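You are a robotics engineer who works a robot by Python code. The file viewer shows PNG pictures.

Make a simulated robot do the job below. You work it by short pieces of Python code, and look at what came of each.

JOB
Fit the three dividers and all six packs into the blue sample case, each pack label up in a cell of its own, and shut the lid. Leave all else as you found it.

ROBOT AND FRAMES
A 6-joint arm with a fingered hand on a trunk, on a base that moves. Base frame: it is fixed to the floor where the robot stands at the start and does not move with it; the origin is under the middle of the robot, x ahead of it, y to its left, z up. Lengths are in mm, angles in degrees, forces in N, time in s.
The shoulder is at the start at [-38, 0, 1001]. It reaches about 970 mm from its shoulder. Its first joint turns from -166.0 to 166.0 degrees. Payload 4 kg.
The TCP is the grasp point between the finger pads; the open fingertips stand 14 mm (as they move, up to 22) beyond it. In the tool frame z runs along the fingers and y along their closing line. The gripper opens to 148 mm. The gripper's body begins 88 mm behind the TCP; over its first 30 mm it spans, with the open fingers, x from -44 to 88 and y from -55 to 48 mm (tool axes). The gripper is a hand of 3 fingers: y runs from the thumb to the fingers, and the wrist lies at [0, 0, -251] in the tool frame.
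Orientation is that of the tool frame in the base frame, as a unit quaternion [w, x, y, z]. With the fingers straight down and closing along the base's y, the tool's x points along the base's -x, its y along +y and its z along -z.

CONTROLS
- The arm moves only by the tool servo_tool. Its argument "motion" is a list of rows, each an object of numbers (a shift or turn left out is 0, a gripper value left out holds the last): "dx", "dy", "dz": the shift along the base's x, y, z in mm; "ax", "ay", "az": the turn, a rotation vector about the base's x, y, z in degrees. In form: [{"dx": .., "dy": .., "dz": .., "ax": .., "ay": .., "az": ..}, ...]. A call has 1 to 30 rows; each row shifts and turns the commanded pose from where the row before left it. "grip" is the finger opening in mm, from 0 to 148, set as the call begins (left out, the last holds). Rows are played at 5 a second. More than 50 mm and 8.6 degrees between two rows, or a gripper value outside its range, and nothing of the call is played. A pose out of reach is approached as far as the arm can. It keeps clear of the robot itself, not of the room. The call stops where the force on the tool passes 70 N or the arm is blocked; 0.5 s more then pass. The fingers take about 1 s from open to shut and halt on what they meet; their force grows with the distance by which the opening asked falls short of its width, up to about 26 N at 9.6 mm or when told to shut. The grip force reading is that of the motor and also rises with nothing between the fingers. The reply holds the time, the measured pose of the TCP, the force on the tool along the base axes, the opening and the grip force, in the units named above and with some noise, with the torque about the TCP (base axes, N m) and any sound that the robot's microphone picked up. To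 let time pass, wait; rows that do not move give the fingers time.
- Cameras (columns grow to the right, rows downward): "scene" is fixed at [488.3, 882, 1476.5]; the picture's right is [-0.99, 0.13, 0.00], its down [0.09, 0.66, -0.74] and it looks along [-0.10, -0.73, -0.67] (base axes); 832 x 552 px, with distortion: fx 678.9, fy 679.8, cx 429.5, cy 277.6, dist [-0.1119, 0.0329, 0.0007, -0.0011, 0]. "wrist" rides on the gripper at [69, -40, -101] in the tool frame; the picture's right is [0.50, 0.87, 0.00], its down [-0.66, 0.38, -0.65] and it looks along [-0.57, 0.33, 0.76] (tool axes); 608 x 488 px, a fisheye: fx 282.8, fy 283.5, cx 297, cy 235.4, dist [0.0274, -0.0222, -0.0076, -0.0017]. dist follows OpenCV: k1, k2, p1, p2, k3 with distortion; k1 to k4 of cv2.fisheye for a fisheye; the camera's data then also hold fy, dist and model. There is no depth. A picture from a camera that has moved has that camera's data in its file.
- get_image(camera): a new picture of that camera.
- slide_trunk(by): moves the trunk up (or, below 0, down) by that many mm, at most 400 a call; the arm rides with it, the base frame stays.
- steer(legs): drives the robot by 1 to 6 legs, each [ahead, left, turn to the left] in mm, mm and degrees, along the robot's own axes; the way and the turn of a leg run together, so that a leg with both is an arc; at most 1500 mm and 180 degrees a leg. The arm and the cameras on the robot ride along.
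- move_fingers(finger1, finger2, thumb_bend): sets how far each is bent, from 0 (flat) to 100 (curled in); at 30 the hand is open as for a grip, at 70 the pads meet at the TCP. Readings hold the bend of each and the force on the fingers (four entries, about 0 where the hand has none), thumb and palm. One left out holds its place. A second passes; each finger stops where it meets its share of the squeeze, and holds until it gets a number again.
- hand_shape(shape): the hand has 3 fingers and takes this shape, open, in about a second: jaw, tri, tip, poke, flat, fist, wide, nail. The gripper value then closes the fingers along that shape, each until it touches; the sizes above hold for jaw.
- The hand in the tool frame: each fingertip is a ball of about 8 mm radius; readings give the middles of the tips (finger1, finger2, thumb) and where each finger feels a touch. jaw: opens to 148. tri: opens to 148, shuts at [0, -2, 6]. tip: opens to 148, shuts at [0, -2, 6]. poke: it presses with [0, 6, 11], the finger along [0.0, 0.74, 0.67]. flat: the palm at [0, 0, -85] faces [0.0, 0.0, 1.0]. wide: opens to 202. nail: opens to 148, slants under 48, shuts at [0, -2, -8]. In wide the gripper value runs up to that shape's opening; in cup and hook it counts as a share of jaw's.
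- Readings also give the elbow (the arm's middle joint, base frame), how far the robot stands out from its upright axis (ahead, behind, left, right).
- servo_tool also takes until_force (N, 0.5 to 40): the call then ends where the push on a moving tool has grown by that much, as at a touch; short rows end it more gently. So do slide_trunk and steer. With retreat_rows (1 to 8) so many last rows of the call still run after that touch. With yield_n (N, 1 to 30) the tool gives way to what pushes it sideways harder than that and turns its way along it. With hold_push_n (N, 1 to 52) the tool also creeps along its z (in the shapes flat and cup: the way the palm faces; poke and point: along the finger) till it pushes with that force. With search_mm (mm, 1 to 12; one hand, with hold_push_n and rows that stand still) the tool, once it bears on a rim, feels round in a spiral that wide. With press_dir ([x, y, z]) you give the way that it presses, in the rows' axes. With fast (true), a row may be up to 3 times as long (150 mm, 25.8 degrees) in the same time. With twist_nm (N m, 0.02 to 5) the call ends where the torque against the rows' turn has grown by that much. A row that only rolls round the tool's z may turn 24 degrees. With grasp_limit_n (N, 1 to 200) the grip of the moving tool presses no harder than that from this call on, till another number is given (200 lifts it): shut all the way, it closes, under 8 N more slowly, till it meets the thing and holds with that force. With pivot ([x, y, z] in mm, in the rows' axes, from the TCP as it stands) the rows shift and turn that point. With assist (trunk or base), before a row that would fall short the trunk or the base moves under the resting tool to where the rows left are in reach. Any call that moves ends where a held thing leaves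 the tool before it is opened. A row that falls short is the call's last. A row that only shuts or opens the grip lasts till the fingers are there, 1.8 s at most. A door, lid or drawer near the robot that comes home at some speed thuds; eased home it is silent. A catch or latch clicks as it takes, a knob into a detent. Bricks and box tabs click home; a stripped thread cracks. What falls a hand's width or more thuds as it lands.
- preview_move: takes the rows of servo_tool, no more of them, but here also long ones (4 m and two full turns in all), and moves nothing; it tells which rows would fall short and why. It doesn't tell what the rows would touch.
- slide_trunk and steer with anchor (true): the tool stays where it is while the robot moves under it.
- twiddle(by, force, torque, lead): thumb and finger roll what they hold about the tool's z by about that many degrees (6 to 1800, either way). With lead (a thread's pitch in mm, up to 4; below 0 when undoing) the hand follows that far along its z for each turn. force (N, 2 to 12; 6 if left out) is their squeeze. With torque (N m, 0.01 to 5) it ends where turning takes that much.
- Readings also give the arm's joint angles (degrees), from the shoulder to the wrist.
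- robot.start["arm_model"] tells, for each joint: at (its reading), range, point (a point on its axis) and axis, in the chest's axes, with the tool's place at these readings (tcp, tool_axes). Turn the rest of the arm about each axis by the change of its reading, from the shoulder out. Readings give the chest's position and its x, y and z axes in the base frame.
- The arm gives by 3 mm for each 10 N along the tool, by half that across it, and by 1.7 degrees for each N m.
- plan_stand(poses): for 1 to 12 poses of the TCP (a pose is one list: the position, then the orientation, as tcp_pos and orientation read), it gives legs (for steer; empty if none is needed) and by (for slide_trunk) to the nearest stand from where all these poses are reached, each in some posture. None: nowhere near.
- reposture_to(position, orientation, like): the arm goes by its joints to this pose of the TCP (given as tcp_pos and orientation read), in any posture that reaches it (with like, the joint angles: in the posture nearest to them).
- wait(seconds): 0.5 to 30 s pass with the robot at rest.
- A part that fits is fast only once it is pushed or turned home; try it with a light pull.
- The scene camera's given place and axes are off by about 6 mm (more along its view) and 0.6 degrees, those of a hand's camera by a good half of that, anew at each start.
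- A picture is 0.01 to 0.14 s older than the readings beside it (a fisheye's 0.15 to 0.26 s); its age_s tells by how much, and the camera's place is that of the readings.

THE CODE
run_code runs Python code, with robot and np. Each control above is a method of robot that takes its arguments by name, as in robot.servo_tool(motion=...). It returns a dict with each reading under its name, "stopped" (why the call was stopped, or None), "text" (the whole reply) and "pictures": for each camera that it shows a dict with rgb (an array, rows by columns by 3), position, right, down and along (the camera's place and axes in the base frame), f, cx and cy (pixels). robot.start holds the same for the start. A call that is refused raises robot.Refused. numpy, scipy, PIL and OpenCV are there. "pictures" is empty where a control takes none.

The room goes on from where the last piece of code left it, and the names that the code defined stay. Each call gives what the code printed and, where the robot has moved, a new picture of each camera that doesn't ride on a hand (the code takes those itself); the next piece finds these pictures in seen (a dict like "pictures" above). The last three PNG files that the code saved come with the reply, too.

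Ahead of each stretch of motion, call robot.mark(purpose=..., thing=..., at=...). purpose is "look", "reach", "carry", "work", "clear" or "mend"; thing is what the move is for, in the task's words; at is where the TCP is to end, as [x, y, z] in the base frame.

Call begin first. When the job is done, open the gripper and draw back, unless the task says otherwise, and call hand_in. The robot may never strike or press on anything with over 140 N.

Request:
begin()

```text
The code runs in /workdir/runs/start0.
time: 0.0
tcp_pos: [119.1, 325.0, 1040.9]
orientation: [0.0, 0.0, 1.0, -0.001]
ft_force: [0.8, 0.5, -0.4]
torque: [0.01, -0.02, 0.01]
gripper_width: 147.9
gripper_force: 0.0
shape: jaw
bend: [30.0, 30.0, 30.0]
finger forces: [0.0, 0.0, 0.0, 0.0, 0.0, 0.1]
fingertips: [[71.6, 41.7, 6.2], [-71.2, 40.7, 6.6], [-0.2, -82.2, 5.9]]
joint angles: [-73.5, -6.4, 0.0, 112.6, -11.5, 70.9, -13.0]
elbow: [37.8, -6.5, 1369.1]
trunk travel left (down, up): [-150.0, 167.0]
robot x, y, heading: [-1.5, 0.4, -0.3]
stands out: [260.0, 316.0, 377.0, 260.0]
chest position: [-66.8, 0.6, 1007.4]
chest axes: [[0.9806, 0.0, -0.196], [0.0, 1.0, 0.0], [0.196, 0.0, 0.9806]]
at 0 s; pictures: scene
```

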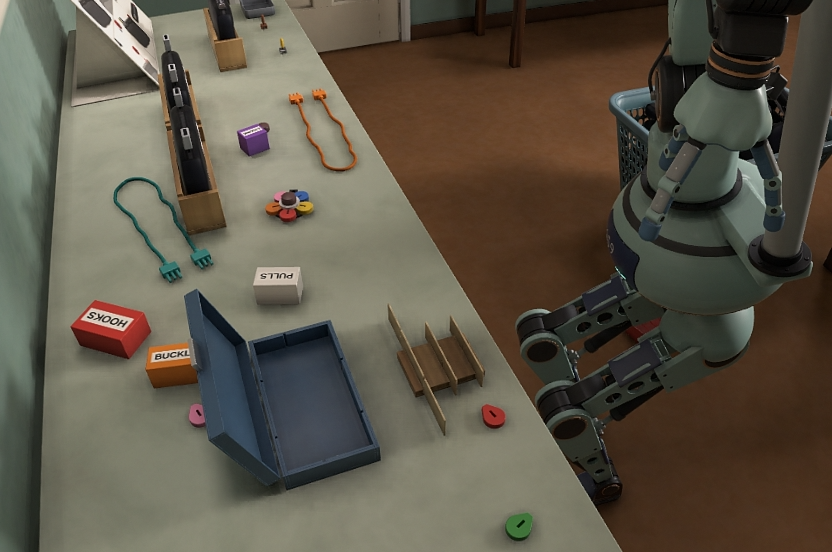

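```python
import json
from PIL import Image
print(robot.start.keys())
for k,v in robot.start.items():
    if k not in('pictures','text'): print(k,v)
p=robot.start['pictures']['scene']
print({k:v for k,v in p.items() if k!='rgb'})
r=robot.get_image(camera='wrist')
print(r.keys())
w=r['pictures']['wrist']
print({k:v for k,v in w.items() if k!='rgb'})
Image.fromarray(w['rgb']).resize((1216,976),Image.LANCZOS).save('w0.png')
Image.fromarray(p['rgb']).resize((1664,1104),Image.LANCZOS).save('s0.png')
```

```text
dict_keys(['stopped', 'text', 'time', 'tcp_pos', 'orientation', 'ft_force', 'torque', 'gripper_width', 'gripper_force', 'shape', 'bend', 'finger forces', 'fingertips', 'joint angles', 'elbow', 'trunk travel left (down, up)', 'robot x, y, heading', 'stands out', 'chest position', 'chest axes', 'pictures', 'arm_model'])
stopped None
time 0.0
tcp_pos [119.1, 325.0, 1040.9]
orientation [0.0, 0.0, 1.0, -0.001]
ft_force [0.8, 0.5, -0.4]
torque [0.01, -0.02, 0.01]
gripper_width 147.9
gripper_force 0.0
shape jaw
bend [30.0, 30.0, 30.0]
finger forces [0.0, 0.0, 0.0, 0.0, 0.0, 0.1]
fingertips [[71.6, 41.7, 6.2], [-71.2, 40.7, 6.6], [-0.2, -82.2, 5.9]]
joint angles [-73.5, -6.4, 0.0, 112.6, -11.5, 70.9, -13.0]
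elbow [37.8, -6.5, 1369.1]
trunk travel left (down, up) [-150.0, 167.0]
robot x, y, heading [-1.5, 0.4, -0.3]
stands out [260.0, 316.0, 377.0, 260.0]
chest position [-66.8, 0.6, 1007.4]
chest axes [[0.9806, 0.0, -0.196], [0.0, 1.0, 0.0], [0.196, 0.0, 0.9806]]
arm_model {'at': [-73.52, -6.42, 0.0, 112.59, -11.47, 70.9, -13.0], 'range': [[-164.0, 164.0], [-84.0, 118.0], [0.0, 0.0], [2.0, 147.0], [-164.0, 164.0], [-115.0, 115.0], [-172.0, 172.0]], 'point': [[30.0, 0.0, -167.5], [30.0, 0.0, 0.0], [26.4, -12.0, 111.6], [28.9, -3.9, 376.3], [62.0, 108.1, 382.0], [126.0, 324.5, 316.5], [139.8, 324.6, 247.9]], 'axis': [[0.0, 0.0, -1.0], [-0.9589, 0.2837, 0.0], [0.0, 0.0, 0.0], [-0.9589, 0.2837, 0.0], [0.2725, 0.9209, -0.2786], [-0.9555, 0.2249, -0.191], [0.1962, 0.0006, -0.9806]], 'slides': [False, False, False, False, False, False, False], 'tcp': [175.2, 324.7, 70.7], 'tool_axes': [[-0.9806, -0.0001, -0.1962], [-0.0002, 1.0, 0.0006], [0.1962, 0.0006, -0.9806]]}
{'position': array([ 488.3,  882. , 1476.5]), 'right': array([-0.9909,  0.1346,  0.    ]), 'down': array([ 0.0903,  0.6646, -0.7417]), 'along': array([-0.0998, -0.735 , -0.6707]), 'f': 678.9, 'cx': 429.5, 'cy': 277.6, 'fy': 679.8, 'dist': array([-0.1119,  0.0329,  0.0007, -0.0011,  0.    ]), 'model': 'radial', 'age_s': 0.125}
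dict_keys(['stopped', 'text', 'taken', 'pictures'])
{'position': array([  50.8,  285.1, 1142.6]), 'right': array([-5.010e-01,  8.654e-01, -6.000e-04]), 'down': array([0.6548, 0.3797, 0.6536]), 'along': array([ 0.5658,  0.3271, -0.7568]), 'f': 282.8, 'cx': 297.0, 'cy': 235.4, 'fy': 283.5, 'dist': array([ 0.0274, -0.0222, -0.0076, -0.0017]), 'model': 'fisheye', 'age_s': 0.2}
at 0 s; pictures: w0.png, s0.png
```

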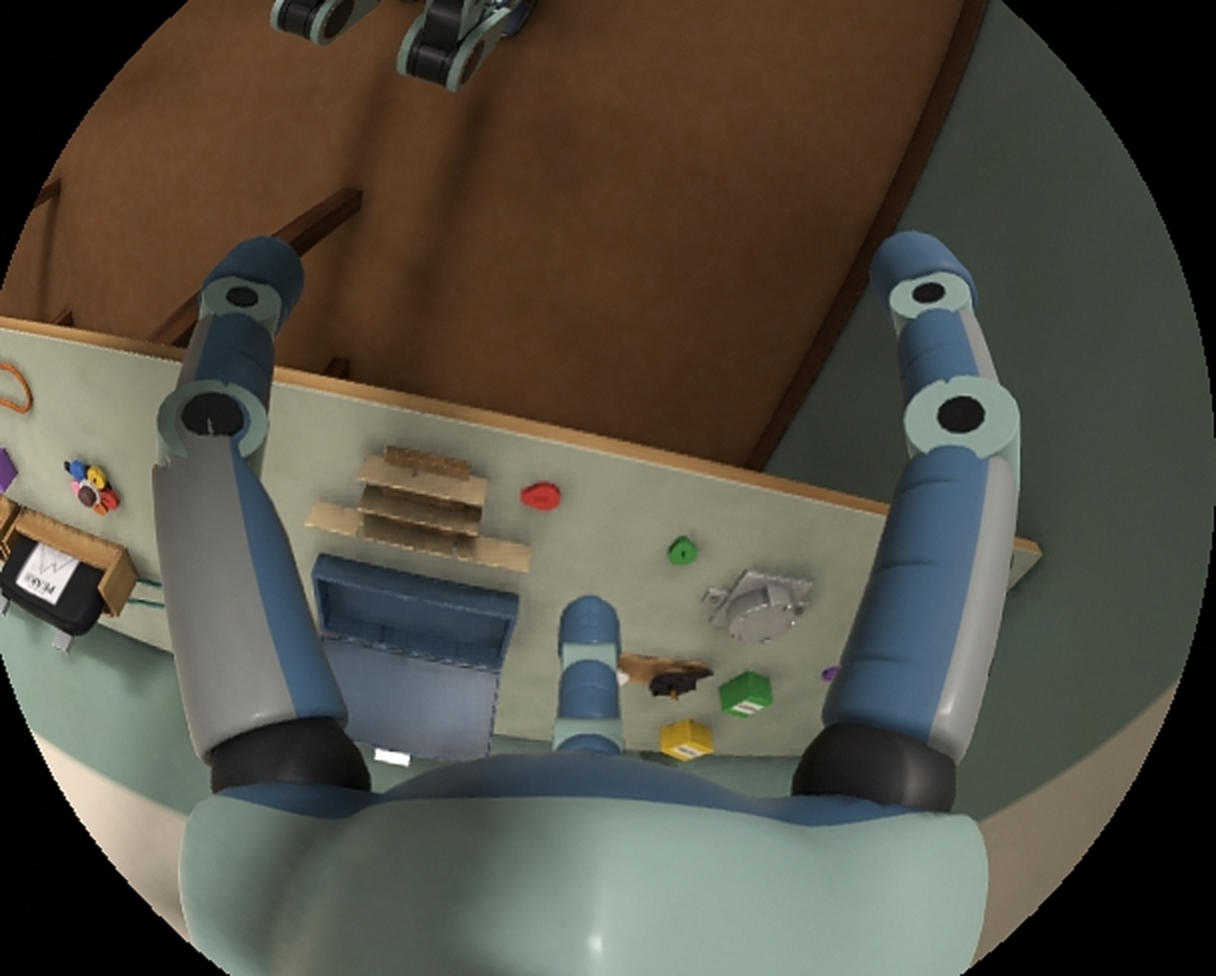

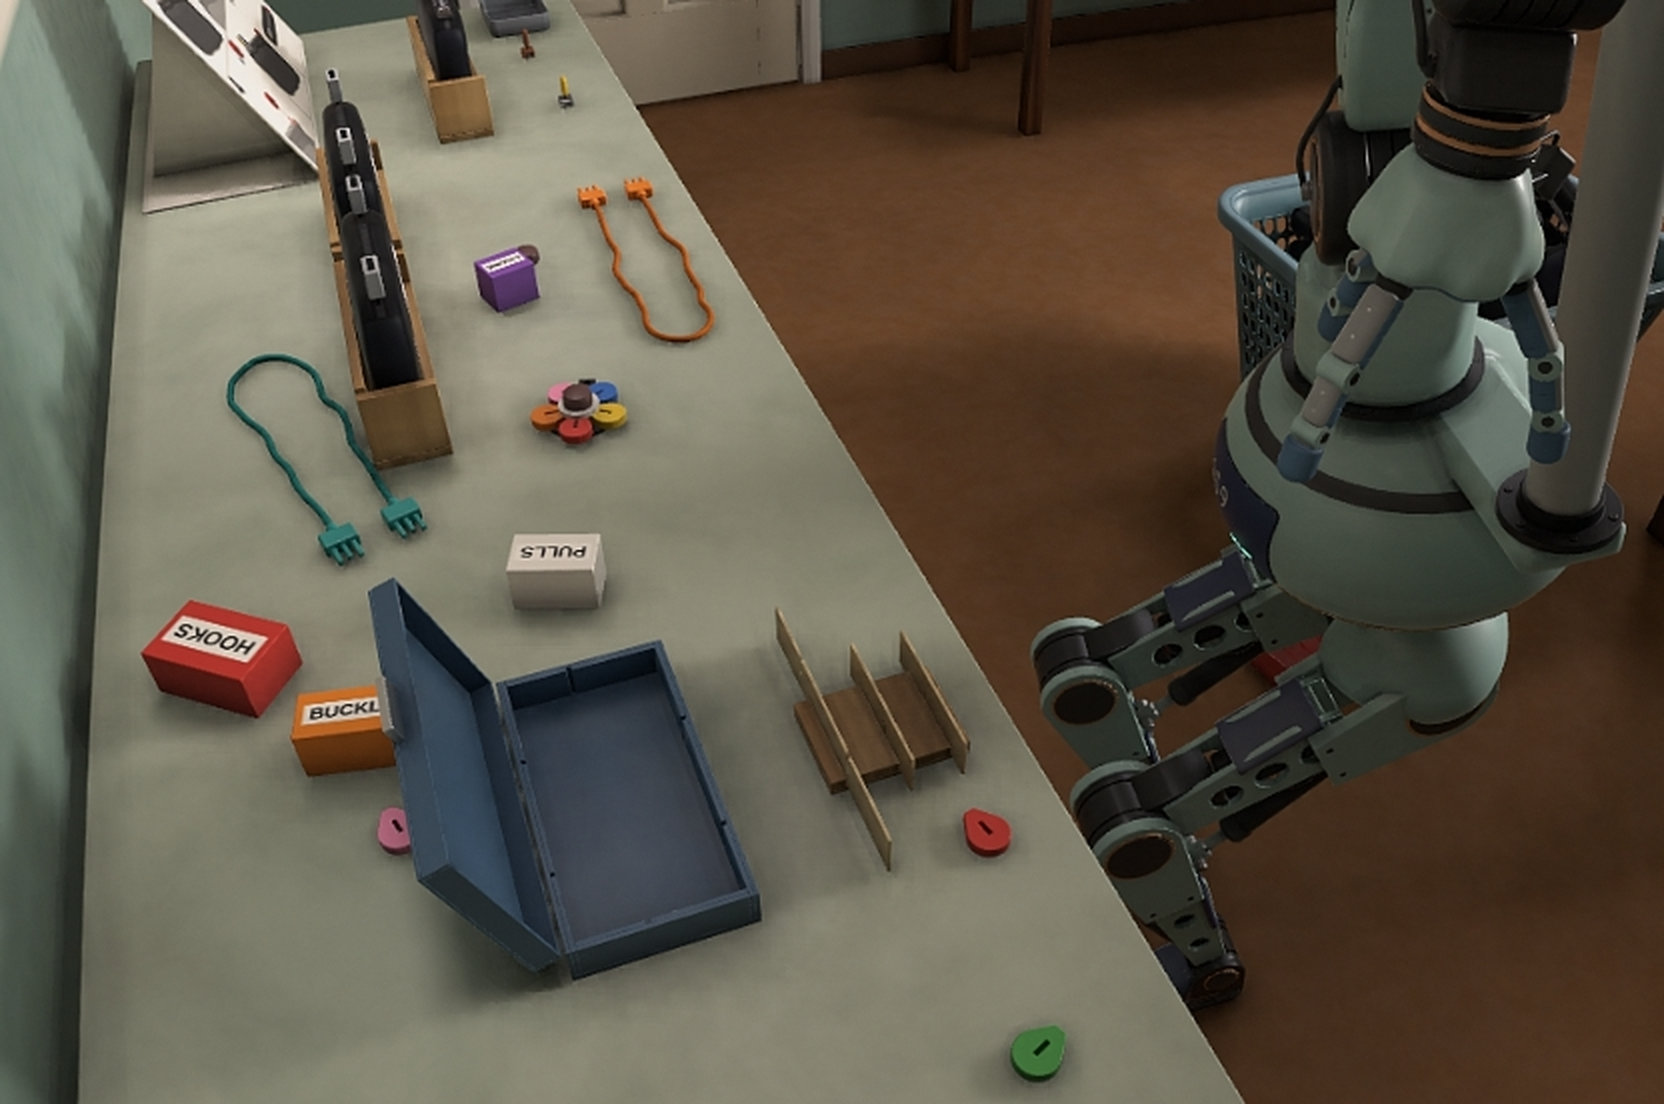

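```python
import cv2
from scipy.spatial.transform import Rotation as Rot
from scipy.optimize import least_squares
np.set_printoptions(precision=1,suppress=True,linewidth=160)
def K(p): return np.array([[p['f'],0,p['cx']],[0,p['fy'],p['cy']],[0,0,1.]])
def Rc(p): return np.array([p['right'],p['down'],p['along']])
def ray(p,uv):
    a=np.array(uv,float).reshape(-1,1,2)
    if p['model']=='fisheye': n=cv2.fisheye.undistortPoints(a,K(p),np.array(p['dist'],float)).reshape(-1,2)
    else: n=cv2.undistortPointsIter(a,K(p),np.array(p['dist'],float),None,None,(3,100,1e-9)).reshape(-1,2)
    d=np.c_[n,np.ones(len(n))]@Rc(p)
    d/=np.linalg.norm(d,axis=1)[:,None]
    return d if np.ndim(uv)>1 else d[0]
def onz(p,uv,z):
    d=ray(p,uv); t=(z-p['position'][2])/d[...,2]
    return p['position']+d*np.array(t)[...,None]
def proj(p,X):
    X0=np.array(X,float).reshape(-1,3); c=(X0-p['position'])@Rc(p).T
    if p['model']=='fisheye':
        r=np.hypot(c[:,0],c[:,1])+1e-12; th=np.arctan2(r,c[:,2]); k=p['dist']
        td=th*(1+k[0]*th**2+k[1]*th**4+k[2]*th**6+k[3]*th**8)
        uv=np.c_[p['f']*td*c[:,0]/r+p['cx'],p['fy']*td*c[:,1]/r+p['cy']]
    else:
        uv=cv2.projectPoints(c,np.zeros(3),np.zeros(3),K(p),np.array(p['dist'],float))[0].reshape(-1,2)
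    return uv if np.ndim(X)>1 else uv[0]
def tri(obs):
    A=np.zeros((3,3));b=np.zeros(3)
    for p,uv in obs:
        d=ray(p,uv);M=np.eye(3)-np.outer(d,d);A+=M;b+=M@p['position']
    X=np.linalg.solve(A,b)
    return X,[float(np.linalg.norm(proj(p,X)-uv)) for p,uv in obs]
def crop(p,box,s,name,pts=None,grid=10,gam=1.0,lines=None):
    x0,y0,x1,y1=box
    im=p['rgb'] if isinstance(p,dict) else p
    M=np.array([[s,0,-x0*s],[0,s,-y0*s]],float)
    o=cv2.warpAffine(im,M,(int((x1-x0)*s),int((y1-y0)*s)),flags=cv2.INTER_CUBIC)
    if gam!=1: o=(255*(o/255.)**gam).astype(np.uint8)
    o=np.ascontiguousarray(o)
    if grid:
        for x in range((int(x0)//grid+1)*grid,int(x1),grid):
            cv2.line(o,(int((x-x0)*s),0),(int((x-x0)*s),8),(255,255,0),1); cv2.putText(o,str(x),(int((x-x0)*s)-12,20),0,0.4,(255,255,0),1)
        for y in range((int(y0)//grid+1)*grid,int(y1),grid):
            cv2.line(o,(0,int((y-y0)*s)),(8,int((y-y0)*s)),(255,255,0),1); cv2.putText(o,str(y),(10,int((y-y0)*s)+4),0,0.4,(255,255,0),1)
    if pts is not None:
        for u,v in pts: cv2.circle(o,(int(round((u-x0)*s)),int(round((v-y0)*s))),3,(255,0,255),1)
    if lines is not None:
        for L in lines:
            cv2.polylines(o,[np.round((np.array(L)-[x0,y0])*s).astype(np.int32)],False,(255,0,255),1)
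    Image.fromarray(o).save(name)
def avg(cam,n=6):
    ps=[robot.get_image(camera=cam)['pictures'][cam] for i in range(n)]
    p=dict(ps[-1]); p['rgb']=np.mean([q['rgb'] for q in ps],0).round().astype(np.uint8)
    p['position']=np.mean([q['position'] for q in ps],0)
    return p
S0=avg('scene');W0=avg('wrist')
crop(S0,(370,290,520,450),7,'a.png',gam=.8)
crop(S0,(170,280,400,500),5,'b.png',gam=.7)
crop(W0,(130,200,440,400),4.5,'c.png',gam=.8)
```

```text
at 0 s; pictures: a.png, b.png, c.png
```

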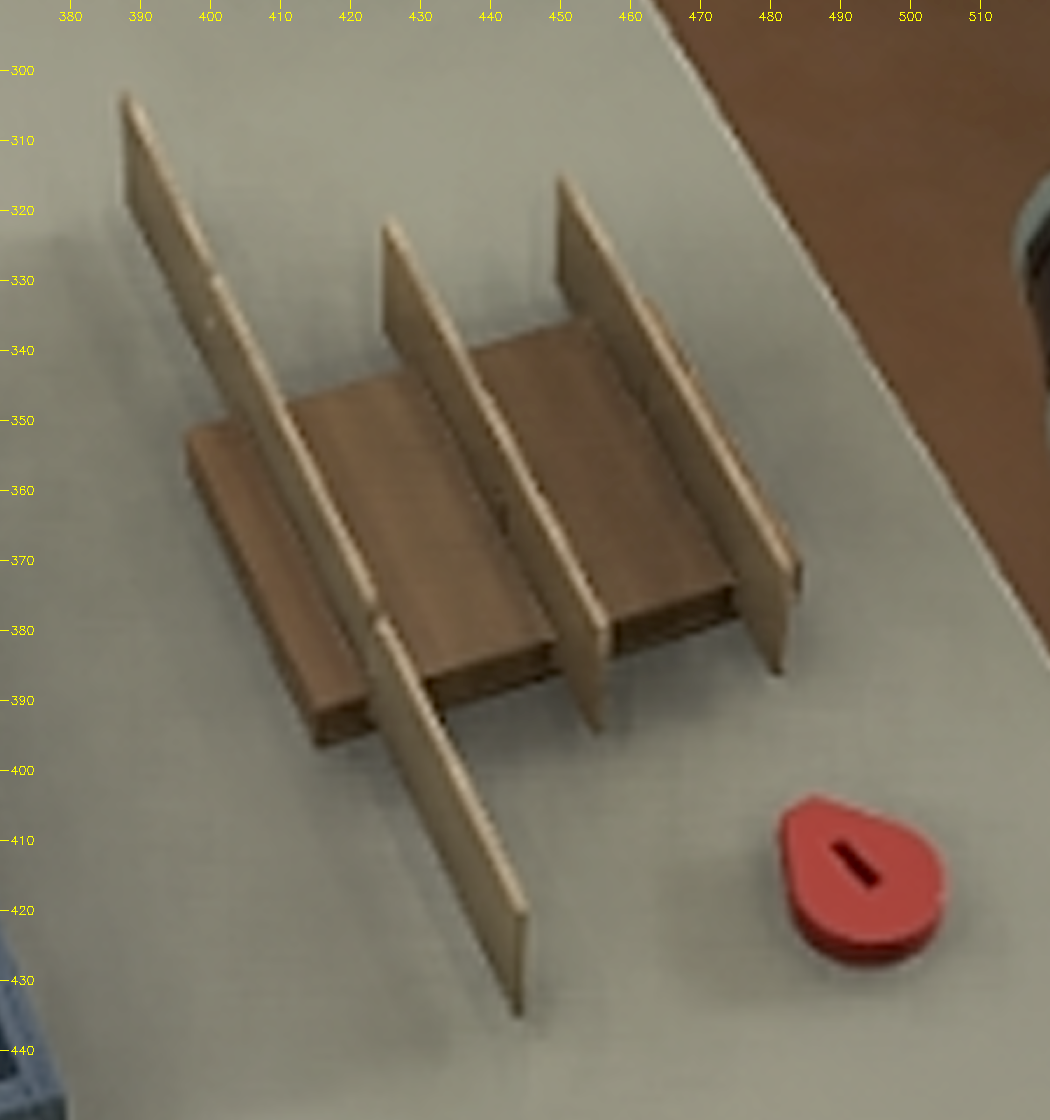

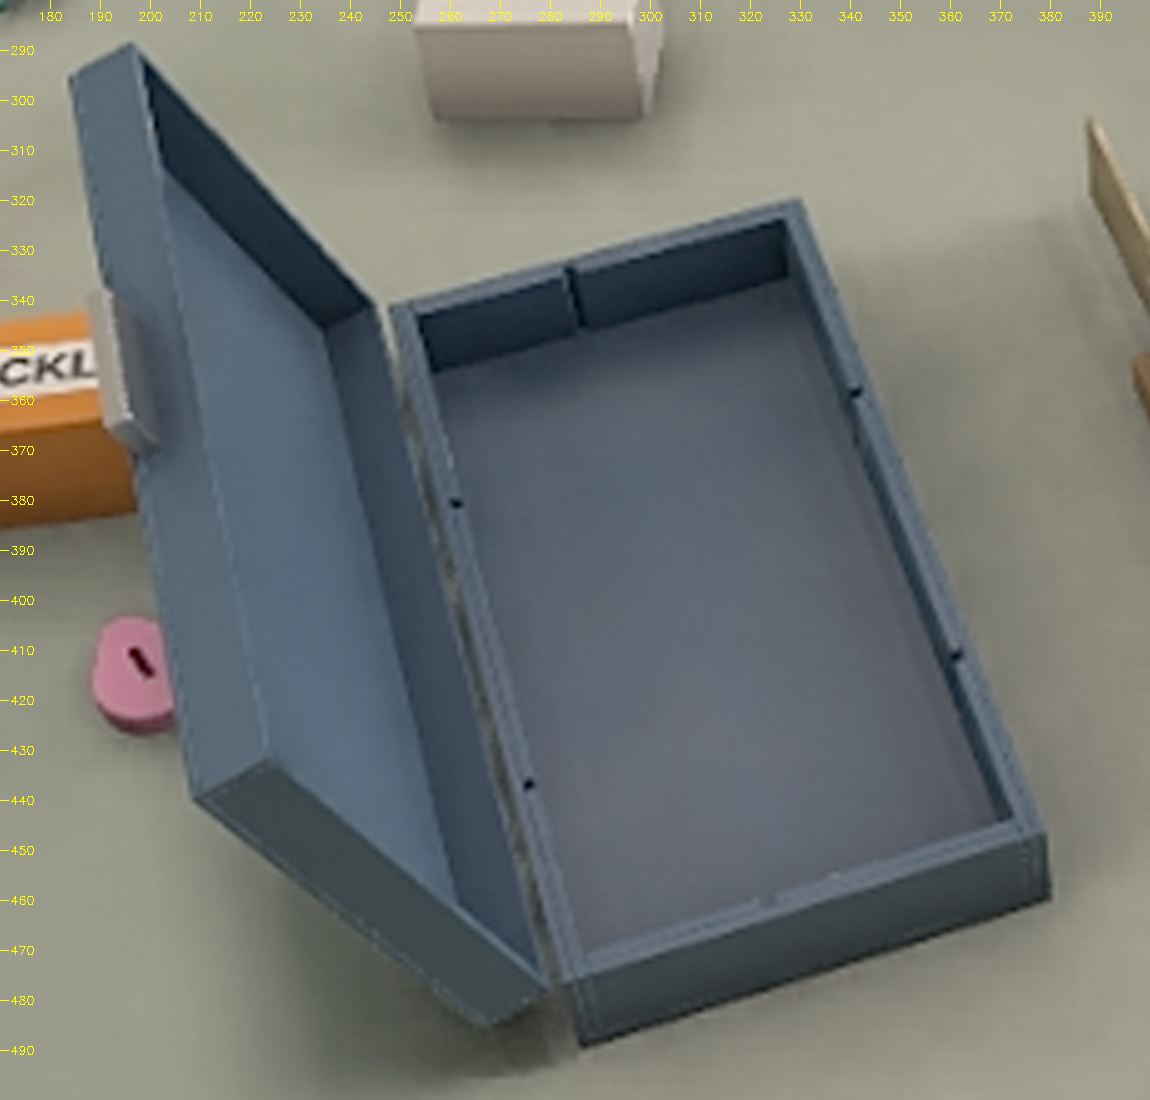

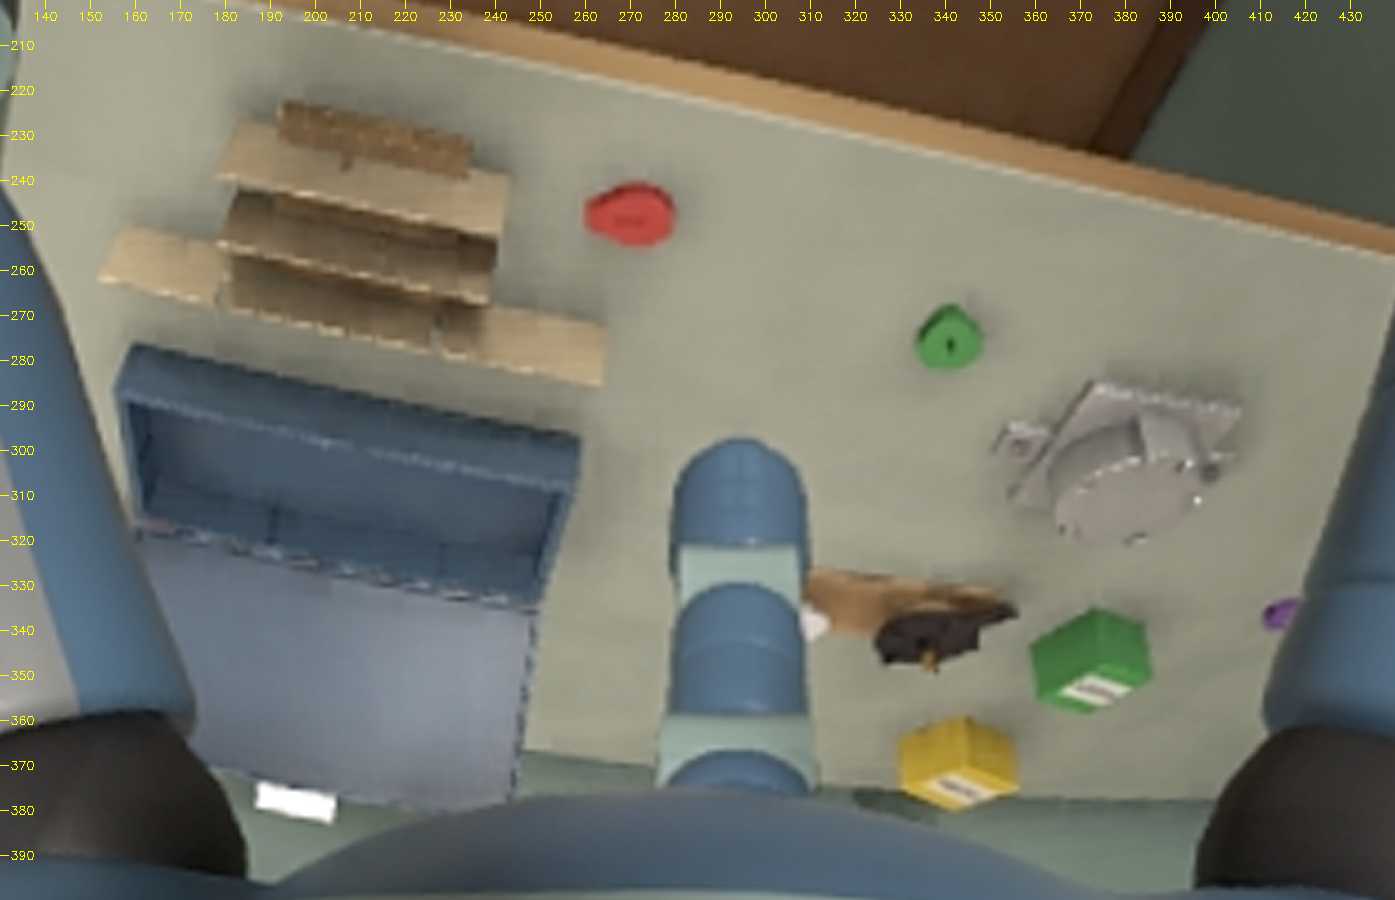

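```python
T={'long far top':((388,303.5),(152,261.5)),'long near top':((444.5,420),(263.5,286)),'long near bot':((444,435),(265,273)),
'case FR top':((329.7,320),(155.5,286.5)),'case FL top':((379,446.5),(258.5,307)),'case FL bot':((380,459.5),(259,297)),
'red':((492,413.5),(270,249)),'green':((520.5,523.5),(341,276.5)),'s1 far top':((450.5,315),(178.5,239.5)),'s1 near top':((482.5,371.5),(242,252.5)),
's2 far top':((425.5,321.5),(178.5,254.5)),'s2 near top':((456,380),(239,267.5)),'lid near corner':((223.5,432),(244,378))}
for k,(a,b) in T.items():
    X,e=tri([(S0,a),(W0,b)]);print(k,X,np.round(e,1))
crop(S0,(60,250,320,400),5,'a.png',gam=.8)
crop(S0,(220,100,340,240),7,'b.png',gam=.8)
```

```text
long far top [454.8 230.5 839.2] [1.7 1.3]
long near top [408.3 424.5 836.8] [0.6 0.4]
long near bot [408.2 424.6 807. ] [0.8 0.5]
case FR top [533.4 246.7 833.7] [2.3 1.6]
case FL top [484.4 446.7 828.7] [2.3 1.3]
case FL bot [485.1 446.5 803.4] [1.5 0.9]
red [346.9 404.6 810.9] [0.8 0.6]
green [345.4 547.6 808.7] [0. 0.]
s1 far top [375.5 263.4 840.5] [1.2 1. ]
s1 near top [351.5 360.9 837.8] [0.9 0.7]
s2 far top [409.4 270.8 839.9] [1.6 1.3]
s2 near top [385.7 369.6 837.7] [0.9 0.7]
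lid near corner [632.  481.6 925.6] [7.1 3.1]
at 0 s; pictures: a.png, b.png
```

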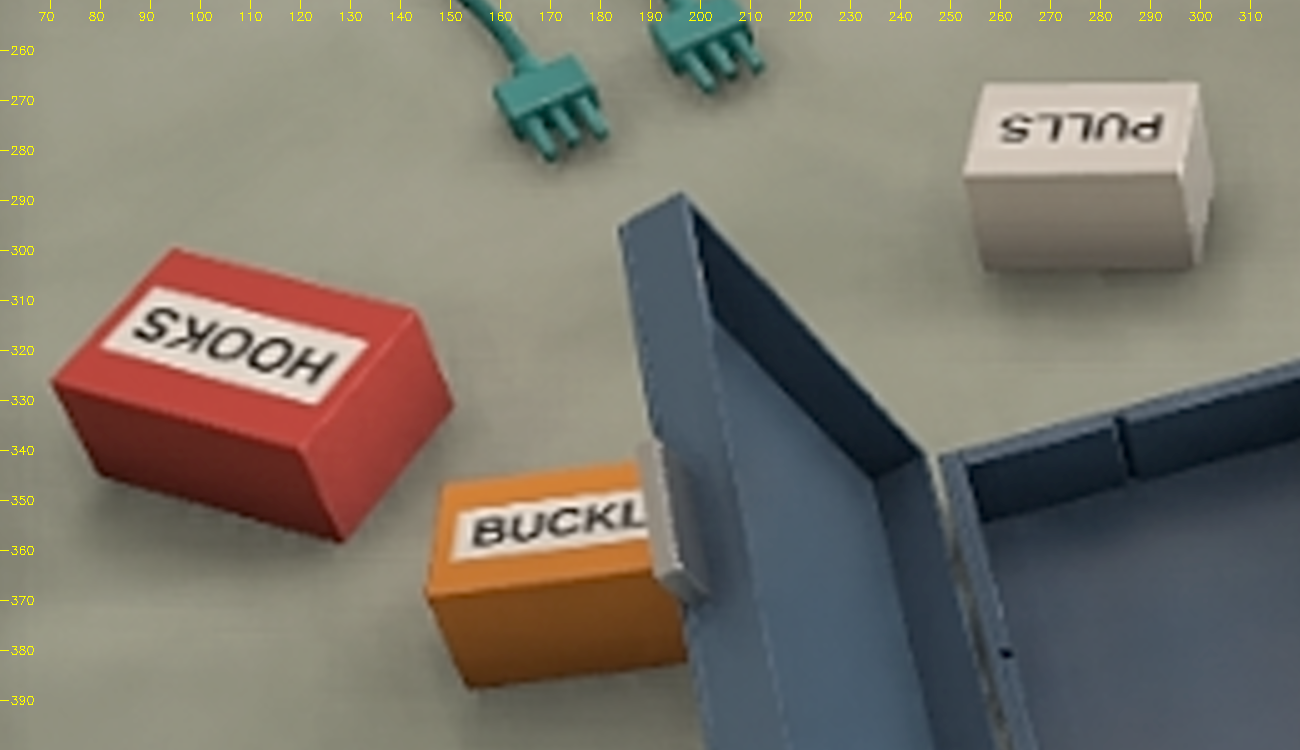

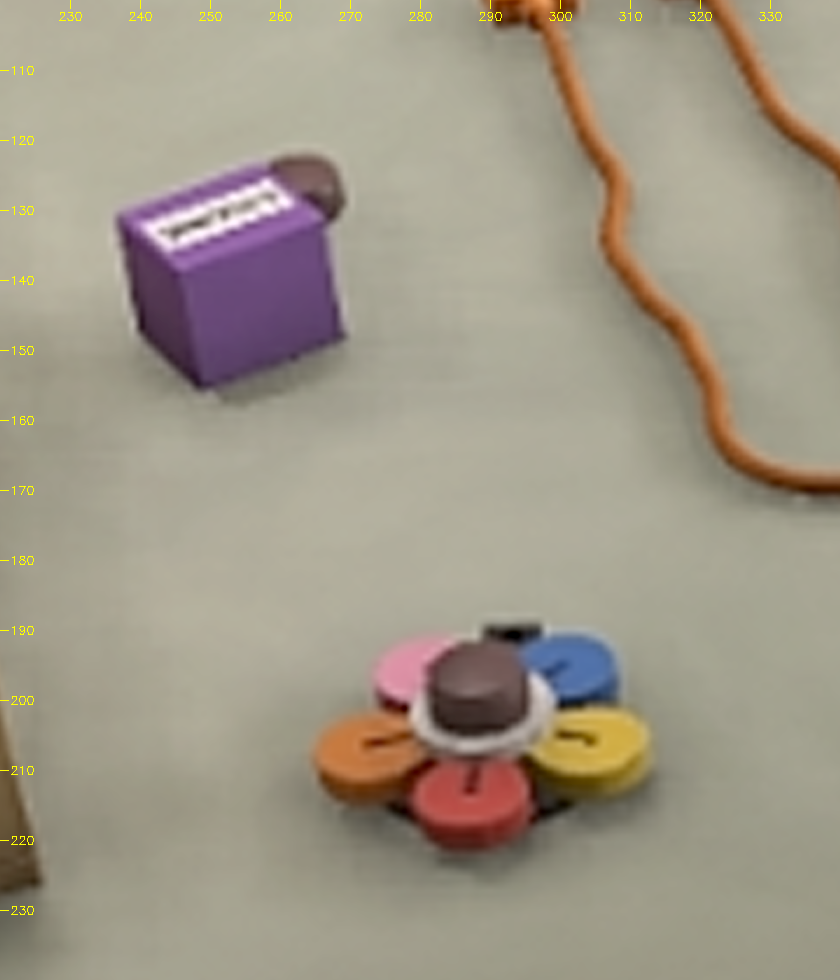

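```python
ZT=802
def show(n,p,pts,z):
    X=onz(p,np.array(pts,float),z);print(n,X.round(1).tolist(), 'edges',np.linalg.norm(np.roll(X,-1,0)-X,axis=1),'c',X.mean(0));return X
def height(p,bot,top,z=None):
    B=onz(p,bot,ZT if z is None else z)
    r=least_squares(lambda h:proj(p,B+[0,0,h[0]])-top,[30.]);return r.x[0],r.fun
print(height(S0,(380,459.5),(379,446.5)),height(S0,(286.5,489.5),(283,476)))
show('outer',S0,[(329.7,320),(379,446.5),(283,476),(248,341)],830)
show('inner',S0,[(326.5,324),(372.5,443.5),(286.5,471),(253.5,343.5)],830)
show('grooves long',S0,[(283.8,334),(323,460.5)],830)
show('grooves s1',S0,[(261.3,380.7),(341,358.5)],830)
show('grooves s2',S0,[(275.7,436.7),(361,411)],830)
print('red',height(S0,(128.3,358.5),(120,339.5)),height(S0,(80,345),(70.3,326.5)))
print('orange',height(S0,(153.5,387.7),(145.3,369.3)))
print('white',height(S0,(257,304),(253,285)),height(S0,(298.7,303.5),(295.7,284.5)))
print('purple',height(S0,(249,155.3),(246,138.7)))
show('red',S0,[(94.7,299.5),(142.7,311.7),(120,339.5),(70.3,326.5)],843)
show('white',S0,[(256.7,266.7),(299.5,266.5),(295.7,284.5),(253,285)],843)
show('orange',S0,[(148.5,346.7),(188,342),(190,364),(145.3,369.3)],843)
show('purple',S0,[(236.7,131),(256.5,123),(266.3,131.3),(246,138.7)],843)
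show('green',W0,[(359.5,354.5),(372,358.5),(386,350.5),(374,346)],843)
show('yellow',W0,[(330,374),(342,380),(356,374),(344,369)],843)
show('table edge',S0,[(320,57),(463,290),(520,385),(620,550)],ZT)
show('table far edge',S0,[(70,60),(52,300),(40,550)],ZT)
```

```text
(np.float64(26.258677608913523), array([-0.2,  0. ])) (np.float64(27.79194996801953), array([-0.3,  0.1]))
outer [[535.0, 238.9, 830.0], [486.0, 445.0, 830.0], [592.6, 469.6, 830.0], [641.7, 263.1, 830.0]] edges [211.8 109.4 212.2 109.4] c [563.8 354.1 830. ]
inner [[539.5, 245.8, 830.0], [492.9, 440.0, 830.0], [588.8, 463.7, 830.0], [634.3, 268.4, 830.0]] edges [199.8  98.8 200.5  97.5] c [563.9 354.5 830. ]
grooves long [[595.5, 256.6, 830.0], [548.8, 455.3, 830.0]] edges [204.1 204.1] c [572.2 355.9 830. ]
grooves s1 [[621.5, 332.1, 830.0], [522.8, 308.7, 830.0]] edges [101.4 101.4] c [572.1 320.4 830. ]
grooves s2 [[601.7, 417.0, 830.0], [502.9, 393.3, 830.0]] edges [101.6 101.6] c [552.3 405.1 830. ]
red (np.float64(37.00568822652805), array([-0.2,  0.1])) (np.float64(36.716699454618194), array([ 0.3, -0.1]))
orange (np.float64(36.18675168405723), array([ 0.1, -0.1]))
white (np.float64(36.674830026291396), array([-0.5,  0.1])) (np.float64(36.64920916937563), array([-0.4,  0.1]))
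purple (np.float64(35.5914370185181), array([-0.3,  0.1]))
red [[856.8, 170.0, 843.0], [784.5, 203.3, 843.0], [805.6, 251.7, 843.0], [878.4, 219.1, 843.0]] edges [79.6 52.8 79.8 53.6] c [831.3 211.  843. ]
white [[635.0, 131.6, 843.0], [574.0, 139.6, 843.0], [579.0, 176.9, 843.0], [638.1, 169.9, 843.0]] edges [61.5 37.7 59.5 38.5] c [606.6 154.5 843. ]
orange [[765.7, 269.2, 843.0], [715.6, 267.4, 843.0], [708.5, 305.3, 843.0], [763.5, 307.2, 843.0]] edges [50.2 38.6 55.  38.1] c [738.4 287.3 843. ]
purple [[694.7, -263.2, 843.0], [659.4, -287.7, 843.0], [639.3, -253.2, 843.0], [675.2, -231.9, 843.0]] edges [43.  40.  41.7 36.8] c [ 667.1 -259.   843. ]
green [[533.1, 742.7, 843.0], [539.7, 791.3, 843.0], [489.1, 793.0, 843.0], [481.8, 744.9, 843.0]] edges [49.1 50.6 48.7 51.3] c [510.9 768.  843. ]
yellow [[672.6, 752.2, 843.0], [699.8, 815.9, 843.0], [643.2, 823.4, 843.0], [625.5, 765.5, 843.0]] edges [69.3 57.  60.6 49. ] c [660.3 789.3 843. ]
table edge [[539.7, -661.9, 802.0], [343.3, 176.0, 802.0], [301.6, 358.9, 802.0], [247.4, 589.7, 802.0]] edges [ 860.6  187.6  237.1 1285.3] c [358.  115.7 802. ]
table far edge [[1151.7, -761.4, 802.0], [946.0, 116.3, 802.0], [855.7, 513.9, 802.0]] edges [ 901.5  407.7 1309.2] c [984.5 -43.7 802. ]
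at 0 s; pictures: none, as the robot has not moved
```

```python
TH=np.radians(13.2)
nv=np.array([np.cos(TH),np.sin(TH),0]);tv=np.array([-np.sin(TH),np.cos(TH),0]);Z=np.array([0,0,1.])
def nt(X): X=np.array(X,float);return np.stack([X@nv,X@tv,X[...,2]],-1)
def W(n,t,z): return n*nv+t*tv+z*Z
print('leg foot',nt(onz(W0,(177,100),0)), 'leg2',nt(onz(W0,(168,181),0)),'leg3',nt(onz(W0,(33,158),0)),'leg4',nt(onz(W0,(28,93),0)))
print('wall', nt(onz(W0,np.array([(375,232),(440,100),(483,5)],float),0)))
print('table end', nt(onz(W0,(520,277),802)))
for nm,pts in dict(long=[(388,303.5),(401,330),(424,377.5),(444.5,420)],s2=[(425.5,321.5),(456,380)],s1=[(450.5,315),(482.5,371.5)]).items():
    print(nm,nt(onz(S0,np.array(pts,float),836)).tolist())
print('s2 notch',nt(onz(S0,(442,364),818)),'s1 notch',nt(onz(W0,(207,236.5),820)))
# robot body
for n_ in (0,100,150,200,260):
    print(n_,[proj(S0,[n_,0,z]).round() for z in (300,400,500,600,700,800,900)])
def Rtool(yaw,tilt=0,tdir=None):
    # yaw: direction of tool y in the base (deg); tilt: fingertips lean toward direction tdir
    a=np.radians(yaw);y=np.array([np.cos(a),np.sin(a),0]);z=-Z;R=np.c_[np.cross(y,z),y,z]
    if tilt:
        b=np.radians(yaw if tdir is None else tdir);d=np.array([np.cos(b),np.sin(b),0])
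        R=Rot.from_rotvec(np.radians(tilt)*np.cross(-Z,d)).as_matrix()@R
    return R
def q_of(R): q=Rot.from_matrix(R).as_quat();return [float(q[3]),float(q[0]),float(q[1]),float(q[2])]
def R_of(q): return Rot.from_quat([q[1],q[2],q[3],q[0]]).as_matrix()
def pose(X,R): return [float(v) for v in X]+q_of(R)
A=[pose([430,328,840],Rtool(13)),pose([572,356,840],Rtool(13)),pose([572,356,930],Rtool(13)),pose([552,405,840],Rtool(103))]
for nm,ps in dict(div=A,white=A+[pose([606,154,845],Rtool(90))],orange=A+[pose([738,287,845],Rtool(90))],red=A+[pose([831,211,845],Rtool(60))],redt=A+[pose([831,211,845],Rtool(60,15,13))],purple=A+[pose([667,-259,845],Rtool(13))],yel=A+[pose([660,789,845],Rtool(13))]).items():
    r=robot.plan_stand(poses=ps);print(nm,r if not isinstance(r,dict) else {k:v for k,v in r.items() if k!='pictures'})
crop(S0,(500,0,832,552),2.2,'a.png',gam=.7,grid=20)
```

```text
leg foot [ 492.2 -143.2    0. ] leg2 [ 906.3 -156.1    0. ] leg3 [  934.4 -1131.2     0. ] leg4 [  512.5 -1128.5     0. ]
wall [[ 913.2  948.3    0. ]
 [ 155.3  913.5    0. ]
 [-363.7  922.4    0. ]]
table end [366.2 906.2 802. ]
long [[494.67259112420874, 114.20726595294991, 836.0], [494.40560888033406, 166.89812218052387, 836.0], [494.37135373633384, 251.63209783626326, 836.0], [494.48303109608923, 318.7683133065796, 836.0]]
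s2 [[459.31090865262826, 163.8993551371027, 836.0], [459.63399065809307, 269.12531238110535, 836.0]]
s1 [[424.1071489909465, 164.5439032064127, 836.0], [424.26371540906746, 268.48835411214714, 836.0]]
s2 notch [460.2 225.3 818. ] s1 notch [424.2 212.8 820. ]
0 [array([595., 387.]), array([603., 357.]), array([611., 324.]), array([621., 288.]), array([631., 248.]), array([642., 203.]), array([654., 153.])]
100 [array([551., 393.]), array([557., 363.]), array([563., 330.]), array([570., 293.]), array([578., 252.]), array([587., 207.]), array([596., 156.])]
150 [array([529., 395.]), array([534., 365.]), array([539., 332.]), array([545., 295.]), array([551., 255.]), array([558., 209.]), array([566., 158.])]
200 [array([506., 398.]), array([510., 368.]), array([514., 335.]), array([519., 298.]), array([524., 257.]), array([529., 211.]), array([535., 160.])]
260 [array([479., 401.]), array([482., 371.]), array([484., 338.]), array([487., 301.]), array([491., 260.]), array([494., 214.]), array([498., 163.])]
div {'stopped': None, 'text': 'legs: [[150.0, 75.0, 0.0]]\nby: 0.0', 'legs': [[150.0, 75.0, 0.0]], 'by': 0.0}
white {'stopped': None, 'text': 'legs: [[150.0, 75.0, 0.0]]\nby: 0.0', 'legs': [[150.0, 75.0, 0.0]], 'by': 0.0}
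orange {'stopped': None, 'text': 'legs: [[225.0, 150.0, 0.0]]\nby: 0.0', 'legs': [[225.0, 150.0, 0.0]], 'by': 0.0}
red {'stopped': None, 'text': 'legs: [[225.0, 150.0, 0.0]]\nby: 100.0', 'legs': [[225.0, 150.0, 0.0]], 'by': 100.0}
redt {'stopped': None, 'text': 'legs: [[225.0, 150.0, 0.0]]\nby: 0.0', 'legs': [[225.0, 150.0, 0.0]], 'by': 0.0}
purple {'stopped': None, 'text': 'legs: [[150.0, 0.0, 0.0]]\nby: 100.0', 'legs': [[150.0, 0.0, 0.0]], 'by': 100.0}
yel {'stopped': None, 'text': 'legs: [[225.0, 450.0, 0.0]]\nby: 0.0', 'legs': [[225.0, 450.0, 0.0]], 'by': 0.0}
at 0 s; pictures: scene, a.png
```

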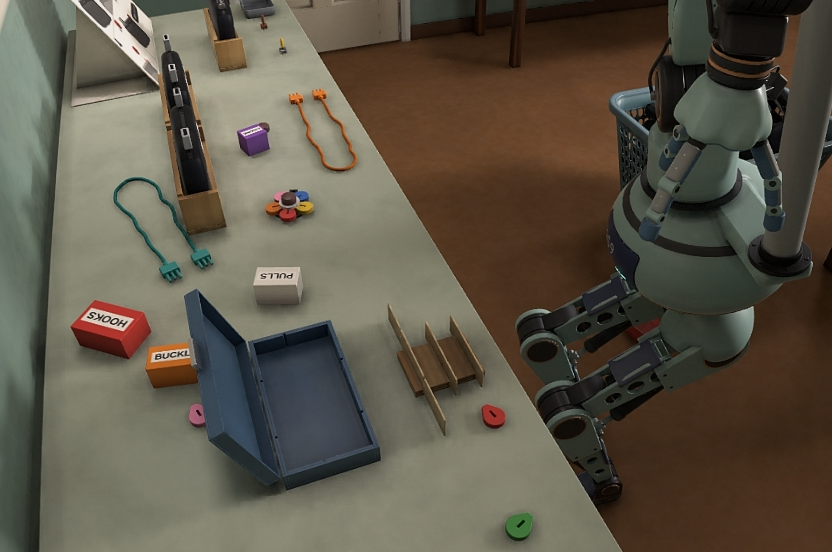

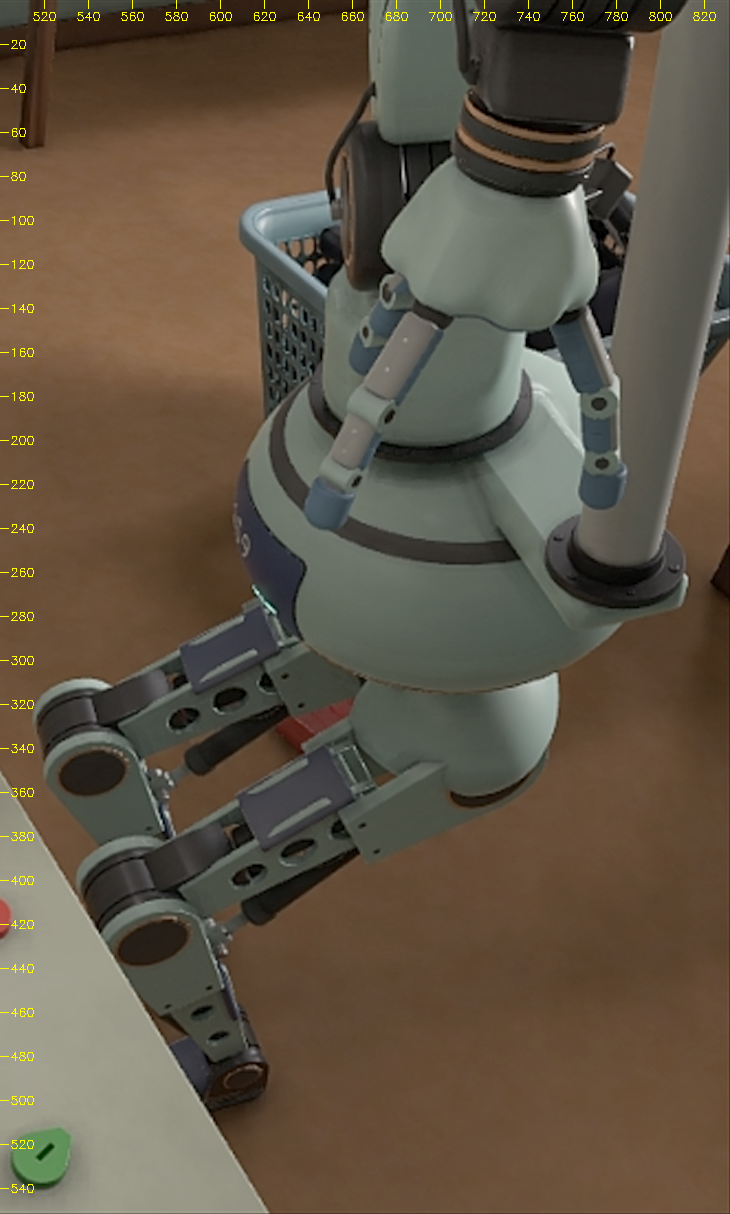

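```python
LAST={}
def rep(r,keys=('stopped','time','tcp_pos','orientation','ft_force','torque','gripper_width','gripper_force','bend','finger forces','joint angles')):
    global LAST
    LAST=r
    print({k:r[k] for k in keys if k in r}); print('  nt',nt(r['tcp_pos']))
robot.mark(purpose='reach',thing='long divider',at=W(494,216,832).tolist())
r=robot.steer(legs=[[214,115,13.5]])
print(r['text']);LAST=r
W1=avg('wrist');S1=avg('scene')
crop(W1,(0,0,608,488),2,'a.png',grid=50,gam=.85)
```

```text
time: 2.1
tcp_pos: [236.5, 480.6, 1041.3]
orientation: [0.0, -0.117, 0.993, 0.0]
ft_force: [-0.2, -0.1, 0.6]
torque: [0.03, 0.0, 0.01]
gripper_width: 147.9
gripper_force: 0.0
shape: jaw
bend: [30.0, 30.0, 30.0]
finger forces: [0.0, 0.1, 0.1, 0.1, 0.0, 0.1]
fingertips: [[71.6, 41.7, 6.2], [-71.2, 40.7, 6.6], [-0.2, -82.2, 5.9]]
joint angles: [-73.5, -6.4, 0.0, 112.6, -11.5, 70.9, -13.0]
elbow: [232.3, 138.6, 1369.1]
trunk travel left (down, up): [-150.0, 167.0]
robot x, y, heading: [198.3, 138.1, 13.2]
stands out: [260.0, 316.0, 377.0, 260.0]
chest position: [129.5, 121.1, 1006.4]
chest axes: [[0.954, 0.2266, -0.1963], [-0.2311, 0.9729, -0.0001], [0.191, 0.0455, 0.9805]]
at 2 s; pictures: scene, a.png
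```

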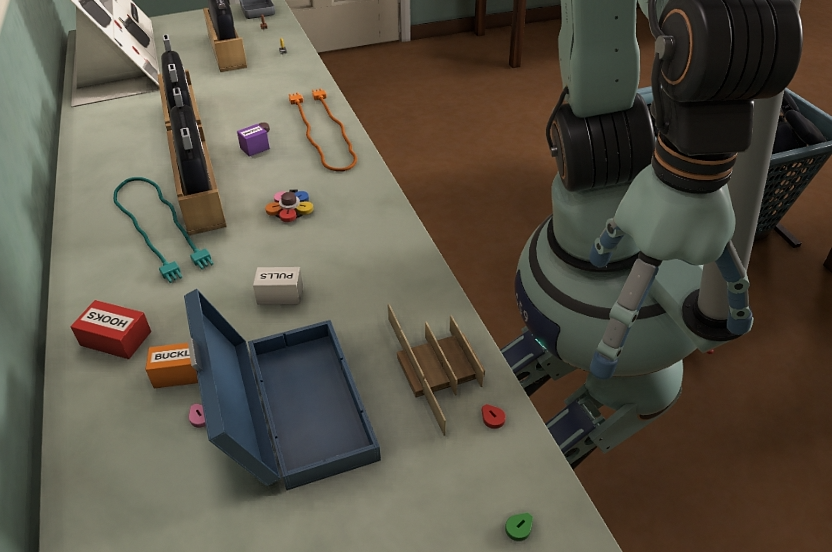

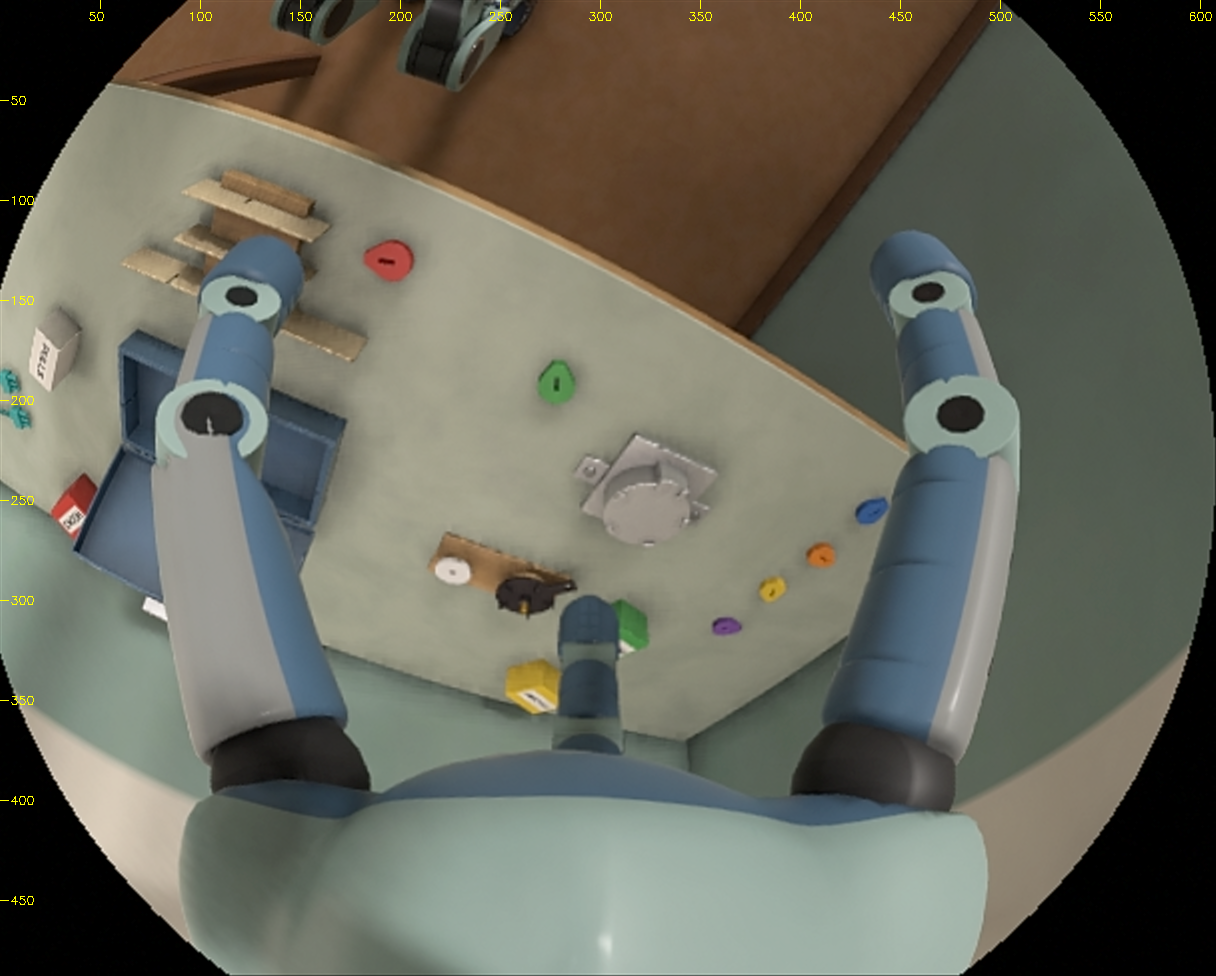

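```python
from scipy.interpolate import CubicSpline, PchipInterpolator
def cur(): return np.array(LAST['tcp_pos'],float),R_of(LAST['orientation'])
def rows_path(wps,step=40,astep=7.5,start=None,ease=True):
    """wps: list of (X,R); smooth path through them"""
    X0,R0=cur() if start is None else start
    Xs=[X0]+[np.array(w[0],float) for w in wps];Rs=[R0]+[w[1] for w in wps]
    L=[0]
    for i in range(1,len(Xs)):
        ang=np.degrees(Rot.from_matrix(Rs[i]@Rs[i-1].T).magnitude())
        L.append(L[-1]+max(np.linalg.norm(Xs[i]-Xs[i-1])/step,ang/astep,1e-3))
    f=PchipInterpolator(L,np.array(Xs),axis=0)
    from scipy.spatial.transform import Slerp
    sl=Slerp(L,Rot.from_matrix(np.array(Rs)))
    N=max(1,int(np.ceil(L[-1])))
    while True:
        if ease and N>=3:
            w=np.ones(N+1);w[0]=0.5;w[-1]=0.5
        else: w=np.ones(N)
        s=np.r_[0,np.cumsum(w)]/w.sum()*L[-1];s[-1]=L[-1]
        P=f(s);Q=sl(np.clip(s,0,L[-1]))
        rows=[]
        for i in range(1,len(s)):
            d=P[i]-P[i-1];a=np.degrees((Q[i]*Q[i-1].inv()).as_rotvec())
            rows.append(dict(dx=float(d[0]),dy=float(d[1]),dz=float(d[2]),ax=float(a[0]),ay=float(a[1]),az=float(a[2])))
        if all(np.linalg.norm([r['dx'],r['dy'],r['dz']])<49.5 and np.linalg.norm([r['ax'],r['ay'],r['az']])<8.55 for r in rows): return rows
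        N+=1
def go(wps,step=40,astep=7.5,ease=True,quiet=False,**kw):
    global LAST
    rows=rows_path(wps,step,astep,ease=ease)
    assert len(rows)<=30,len(rows)
    r=robot.servo_tool(motion=rows,**kw)
    LAST=r
    if not quiet:
        rep(r);X,R=cur();print('  rows',len(rows),'err',X-wps[-1][0],np.degrees(Rot.from_matrix(R@wps[-1][1].T).as_rotvec()).round(2))
    return r
def prev(wps,step=40,astep=7.5):
    r=robot.preview_move(motion=rows_path(wps,step,astep));print(r['text'])
prev([(W(440,300,960),Rtool(55)),(W(494,216,885),Rtool(13.2))])
r=go([(W(440,300,960),Rtool(55))],grip=24)
W2=avg('wrist')
crop(W2,(0,0,608,488),2,'a.png',grid=50,gam=.85)
print(r['text'])
```

```text
every row is in reach
fingertips at the last pose, as now bent (base frame): [[454.0, 401.0, 879.0], [487.0, 263.0, 879.0], [351.0, 304.0, 879.0]]
{'stopped': None, 'time': 4.1, 'tcp_pos': [360.1, 391.9, 960.4], 'orientation': [0.0, 0.303, 0.953, 0.001], 'ft_force': [0.7, 0.1, 0.6], 'torque': [0.0, 0.02, 0.0], 'gripper_width': 34.8, 'gripper_force': 3.4, 'bend': [62.0, 62.0, 59.0], 'finger forces': [0.0, 0.0, 0.1, 0.1, 0.1, 0.0], 'joint angles': [-45.1, -10.3, 0.0, 126.5, -9.6, 56.1, 8.6]}
  nt [440.1 299.3 960.4]
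  rows 8 err [ 0.2 -0.6  0.4] [ 0.1 -0.  -0.3]
time: 4.1
tcp_pos: [360.1, 391.9, 960.4]
orientation: [0.0, 0.303, 0.953, 0.001]
ft_force: [0.7, 0.1, 0.6]
torque: [0.0, 0.02, 0.0]
gripper_width: 34.8
gripper_force: 3.4
shape: jaw
bend: [62.0, 62.0, 59.0]
finger forces: [0.0, 0.0, 0.1, 0.1, 0.1, 0.0]
fingertips: [[18.5, 11.4, 6.3], [-19.4, 11.4, 5.5], [0.1, -28.3, 6.2]]
joint angles: [-45.1, -10.3, 0.0, 126.5, -9.6, 56.1, 8.6]
elbow: [217.3, 118.1, 1372.8]
joints allow a turn about the tool's z of: [160.0, -180.0]
trunk travel left (down, up): [-150.0, 167.0]
robot x, y, heading: [198.7, 138.4, 13.2]
stands out: [282.0, 316.0, 323.0, 260.0]
chest position: [129.6, 121.2, 1006.3]
chest axes: [[0.954, 0.2269, -0.196], [-0.2314, 0.9729, 0.0], [0.1906, 0.0454, 0.9806]]
at 4 s; pictures: scene, a.png
```

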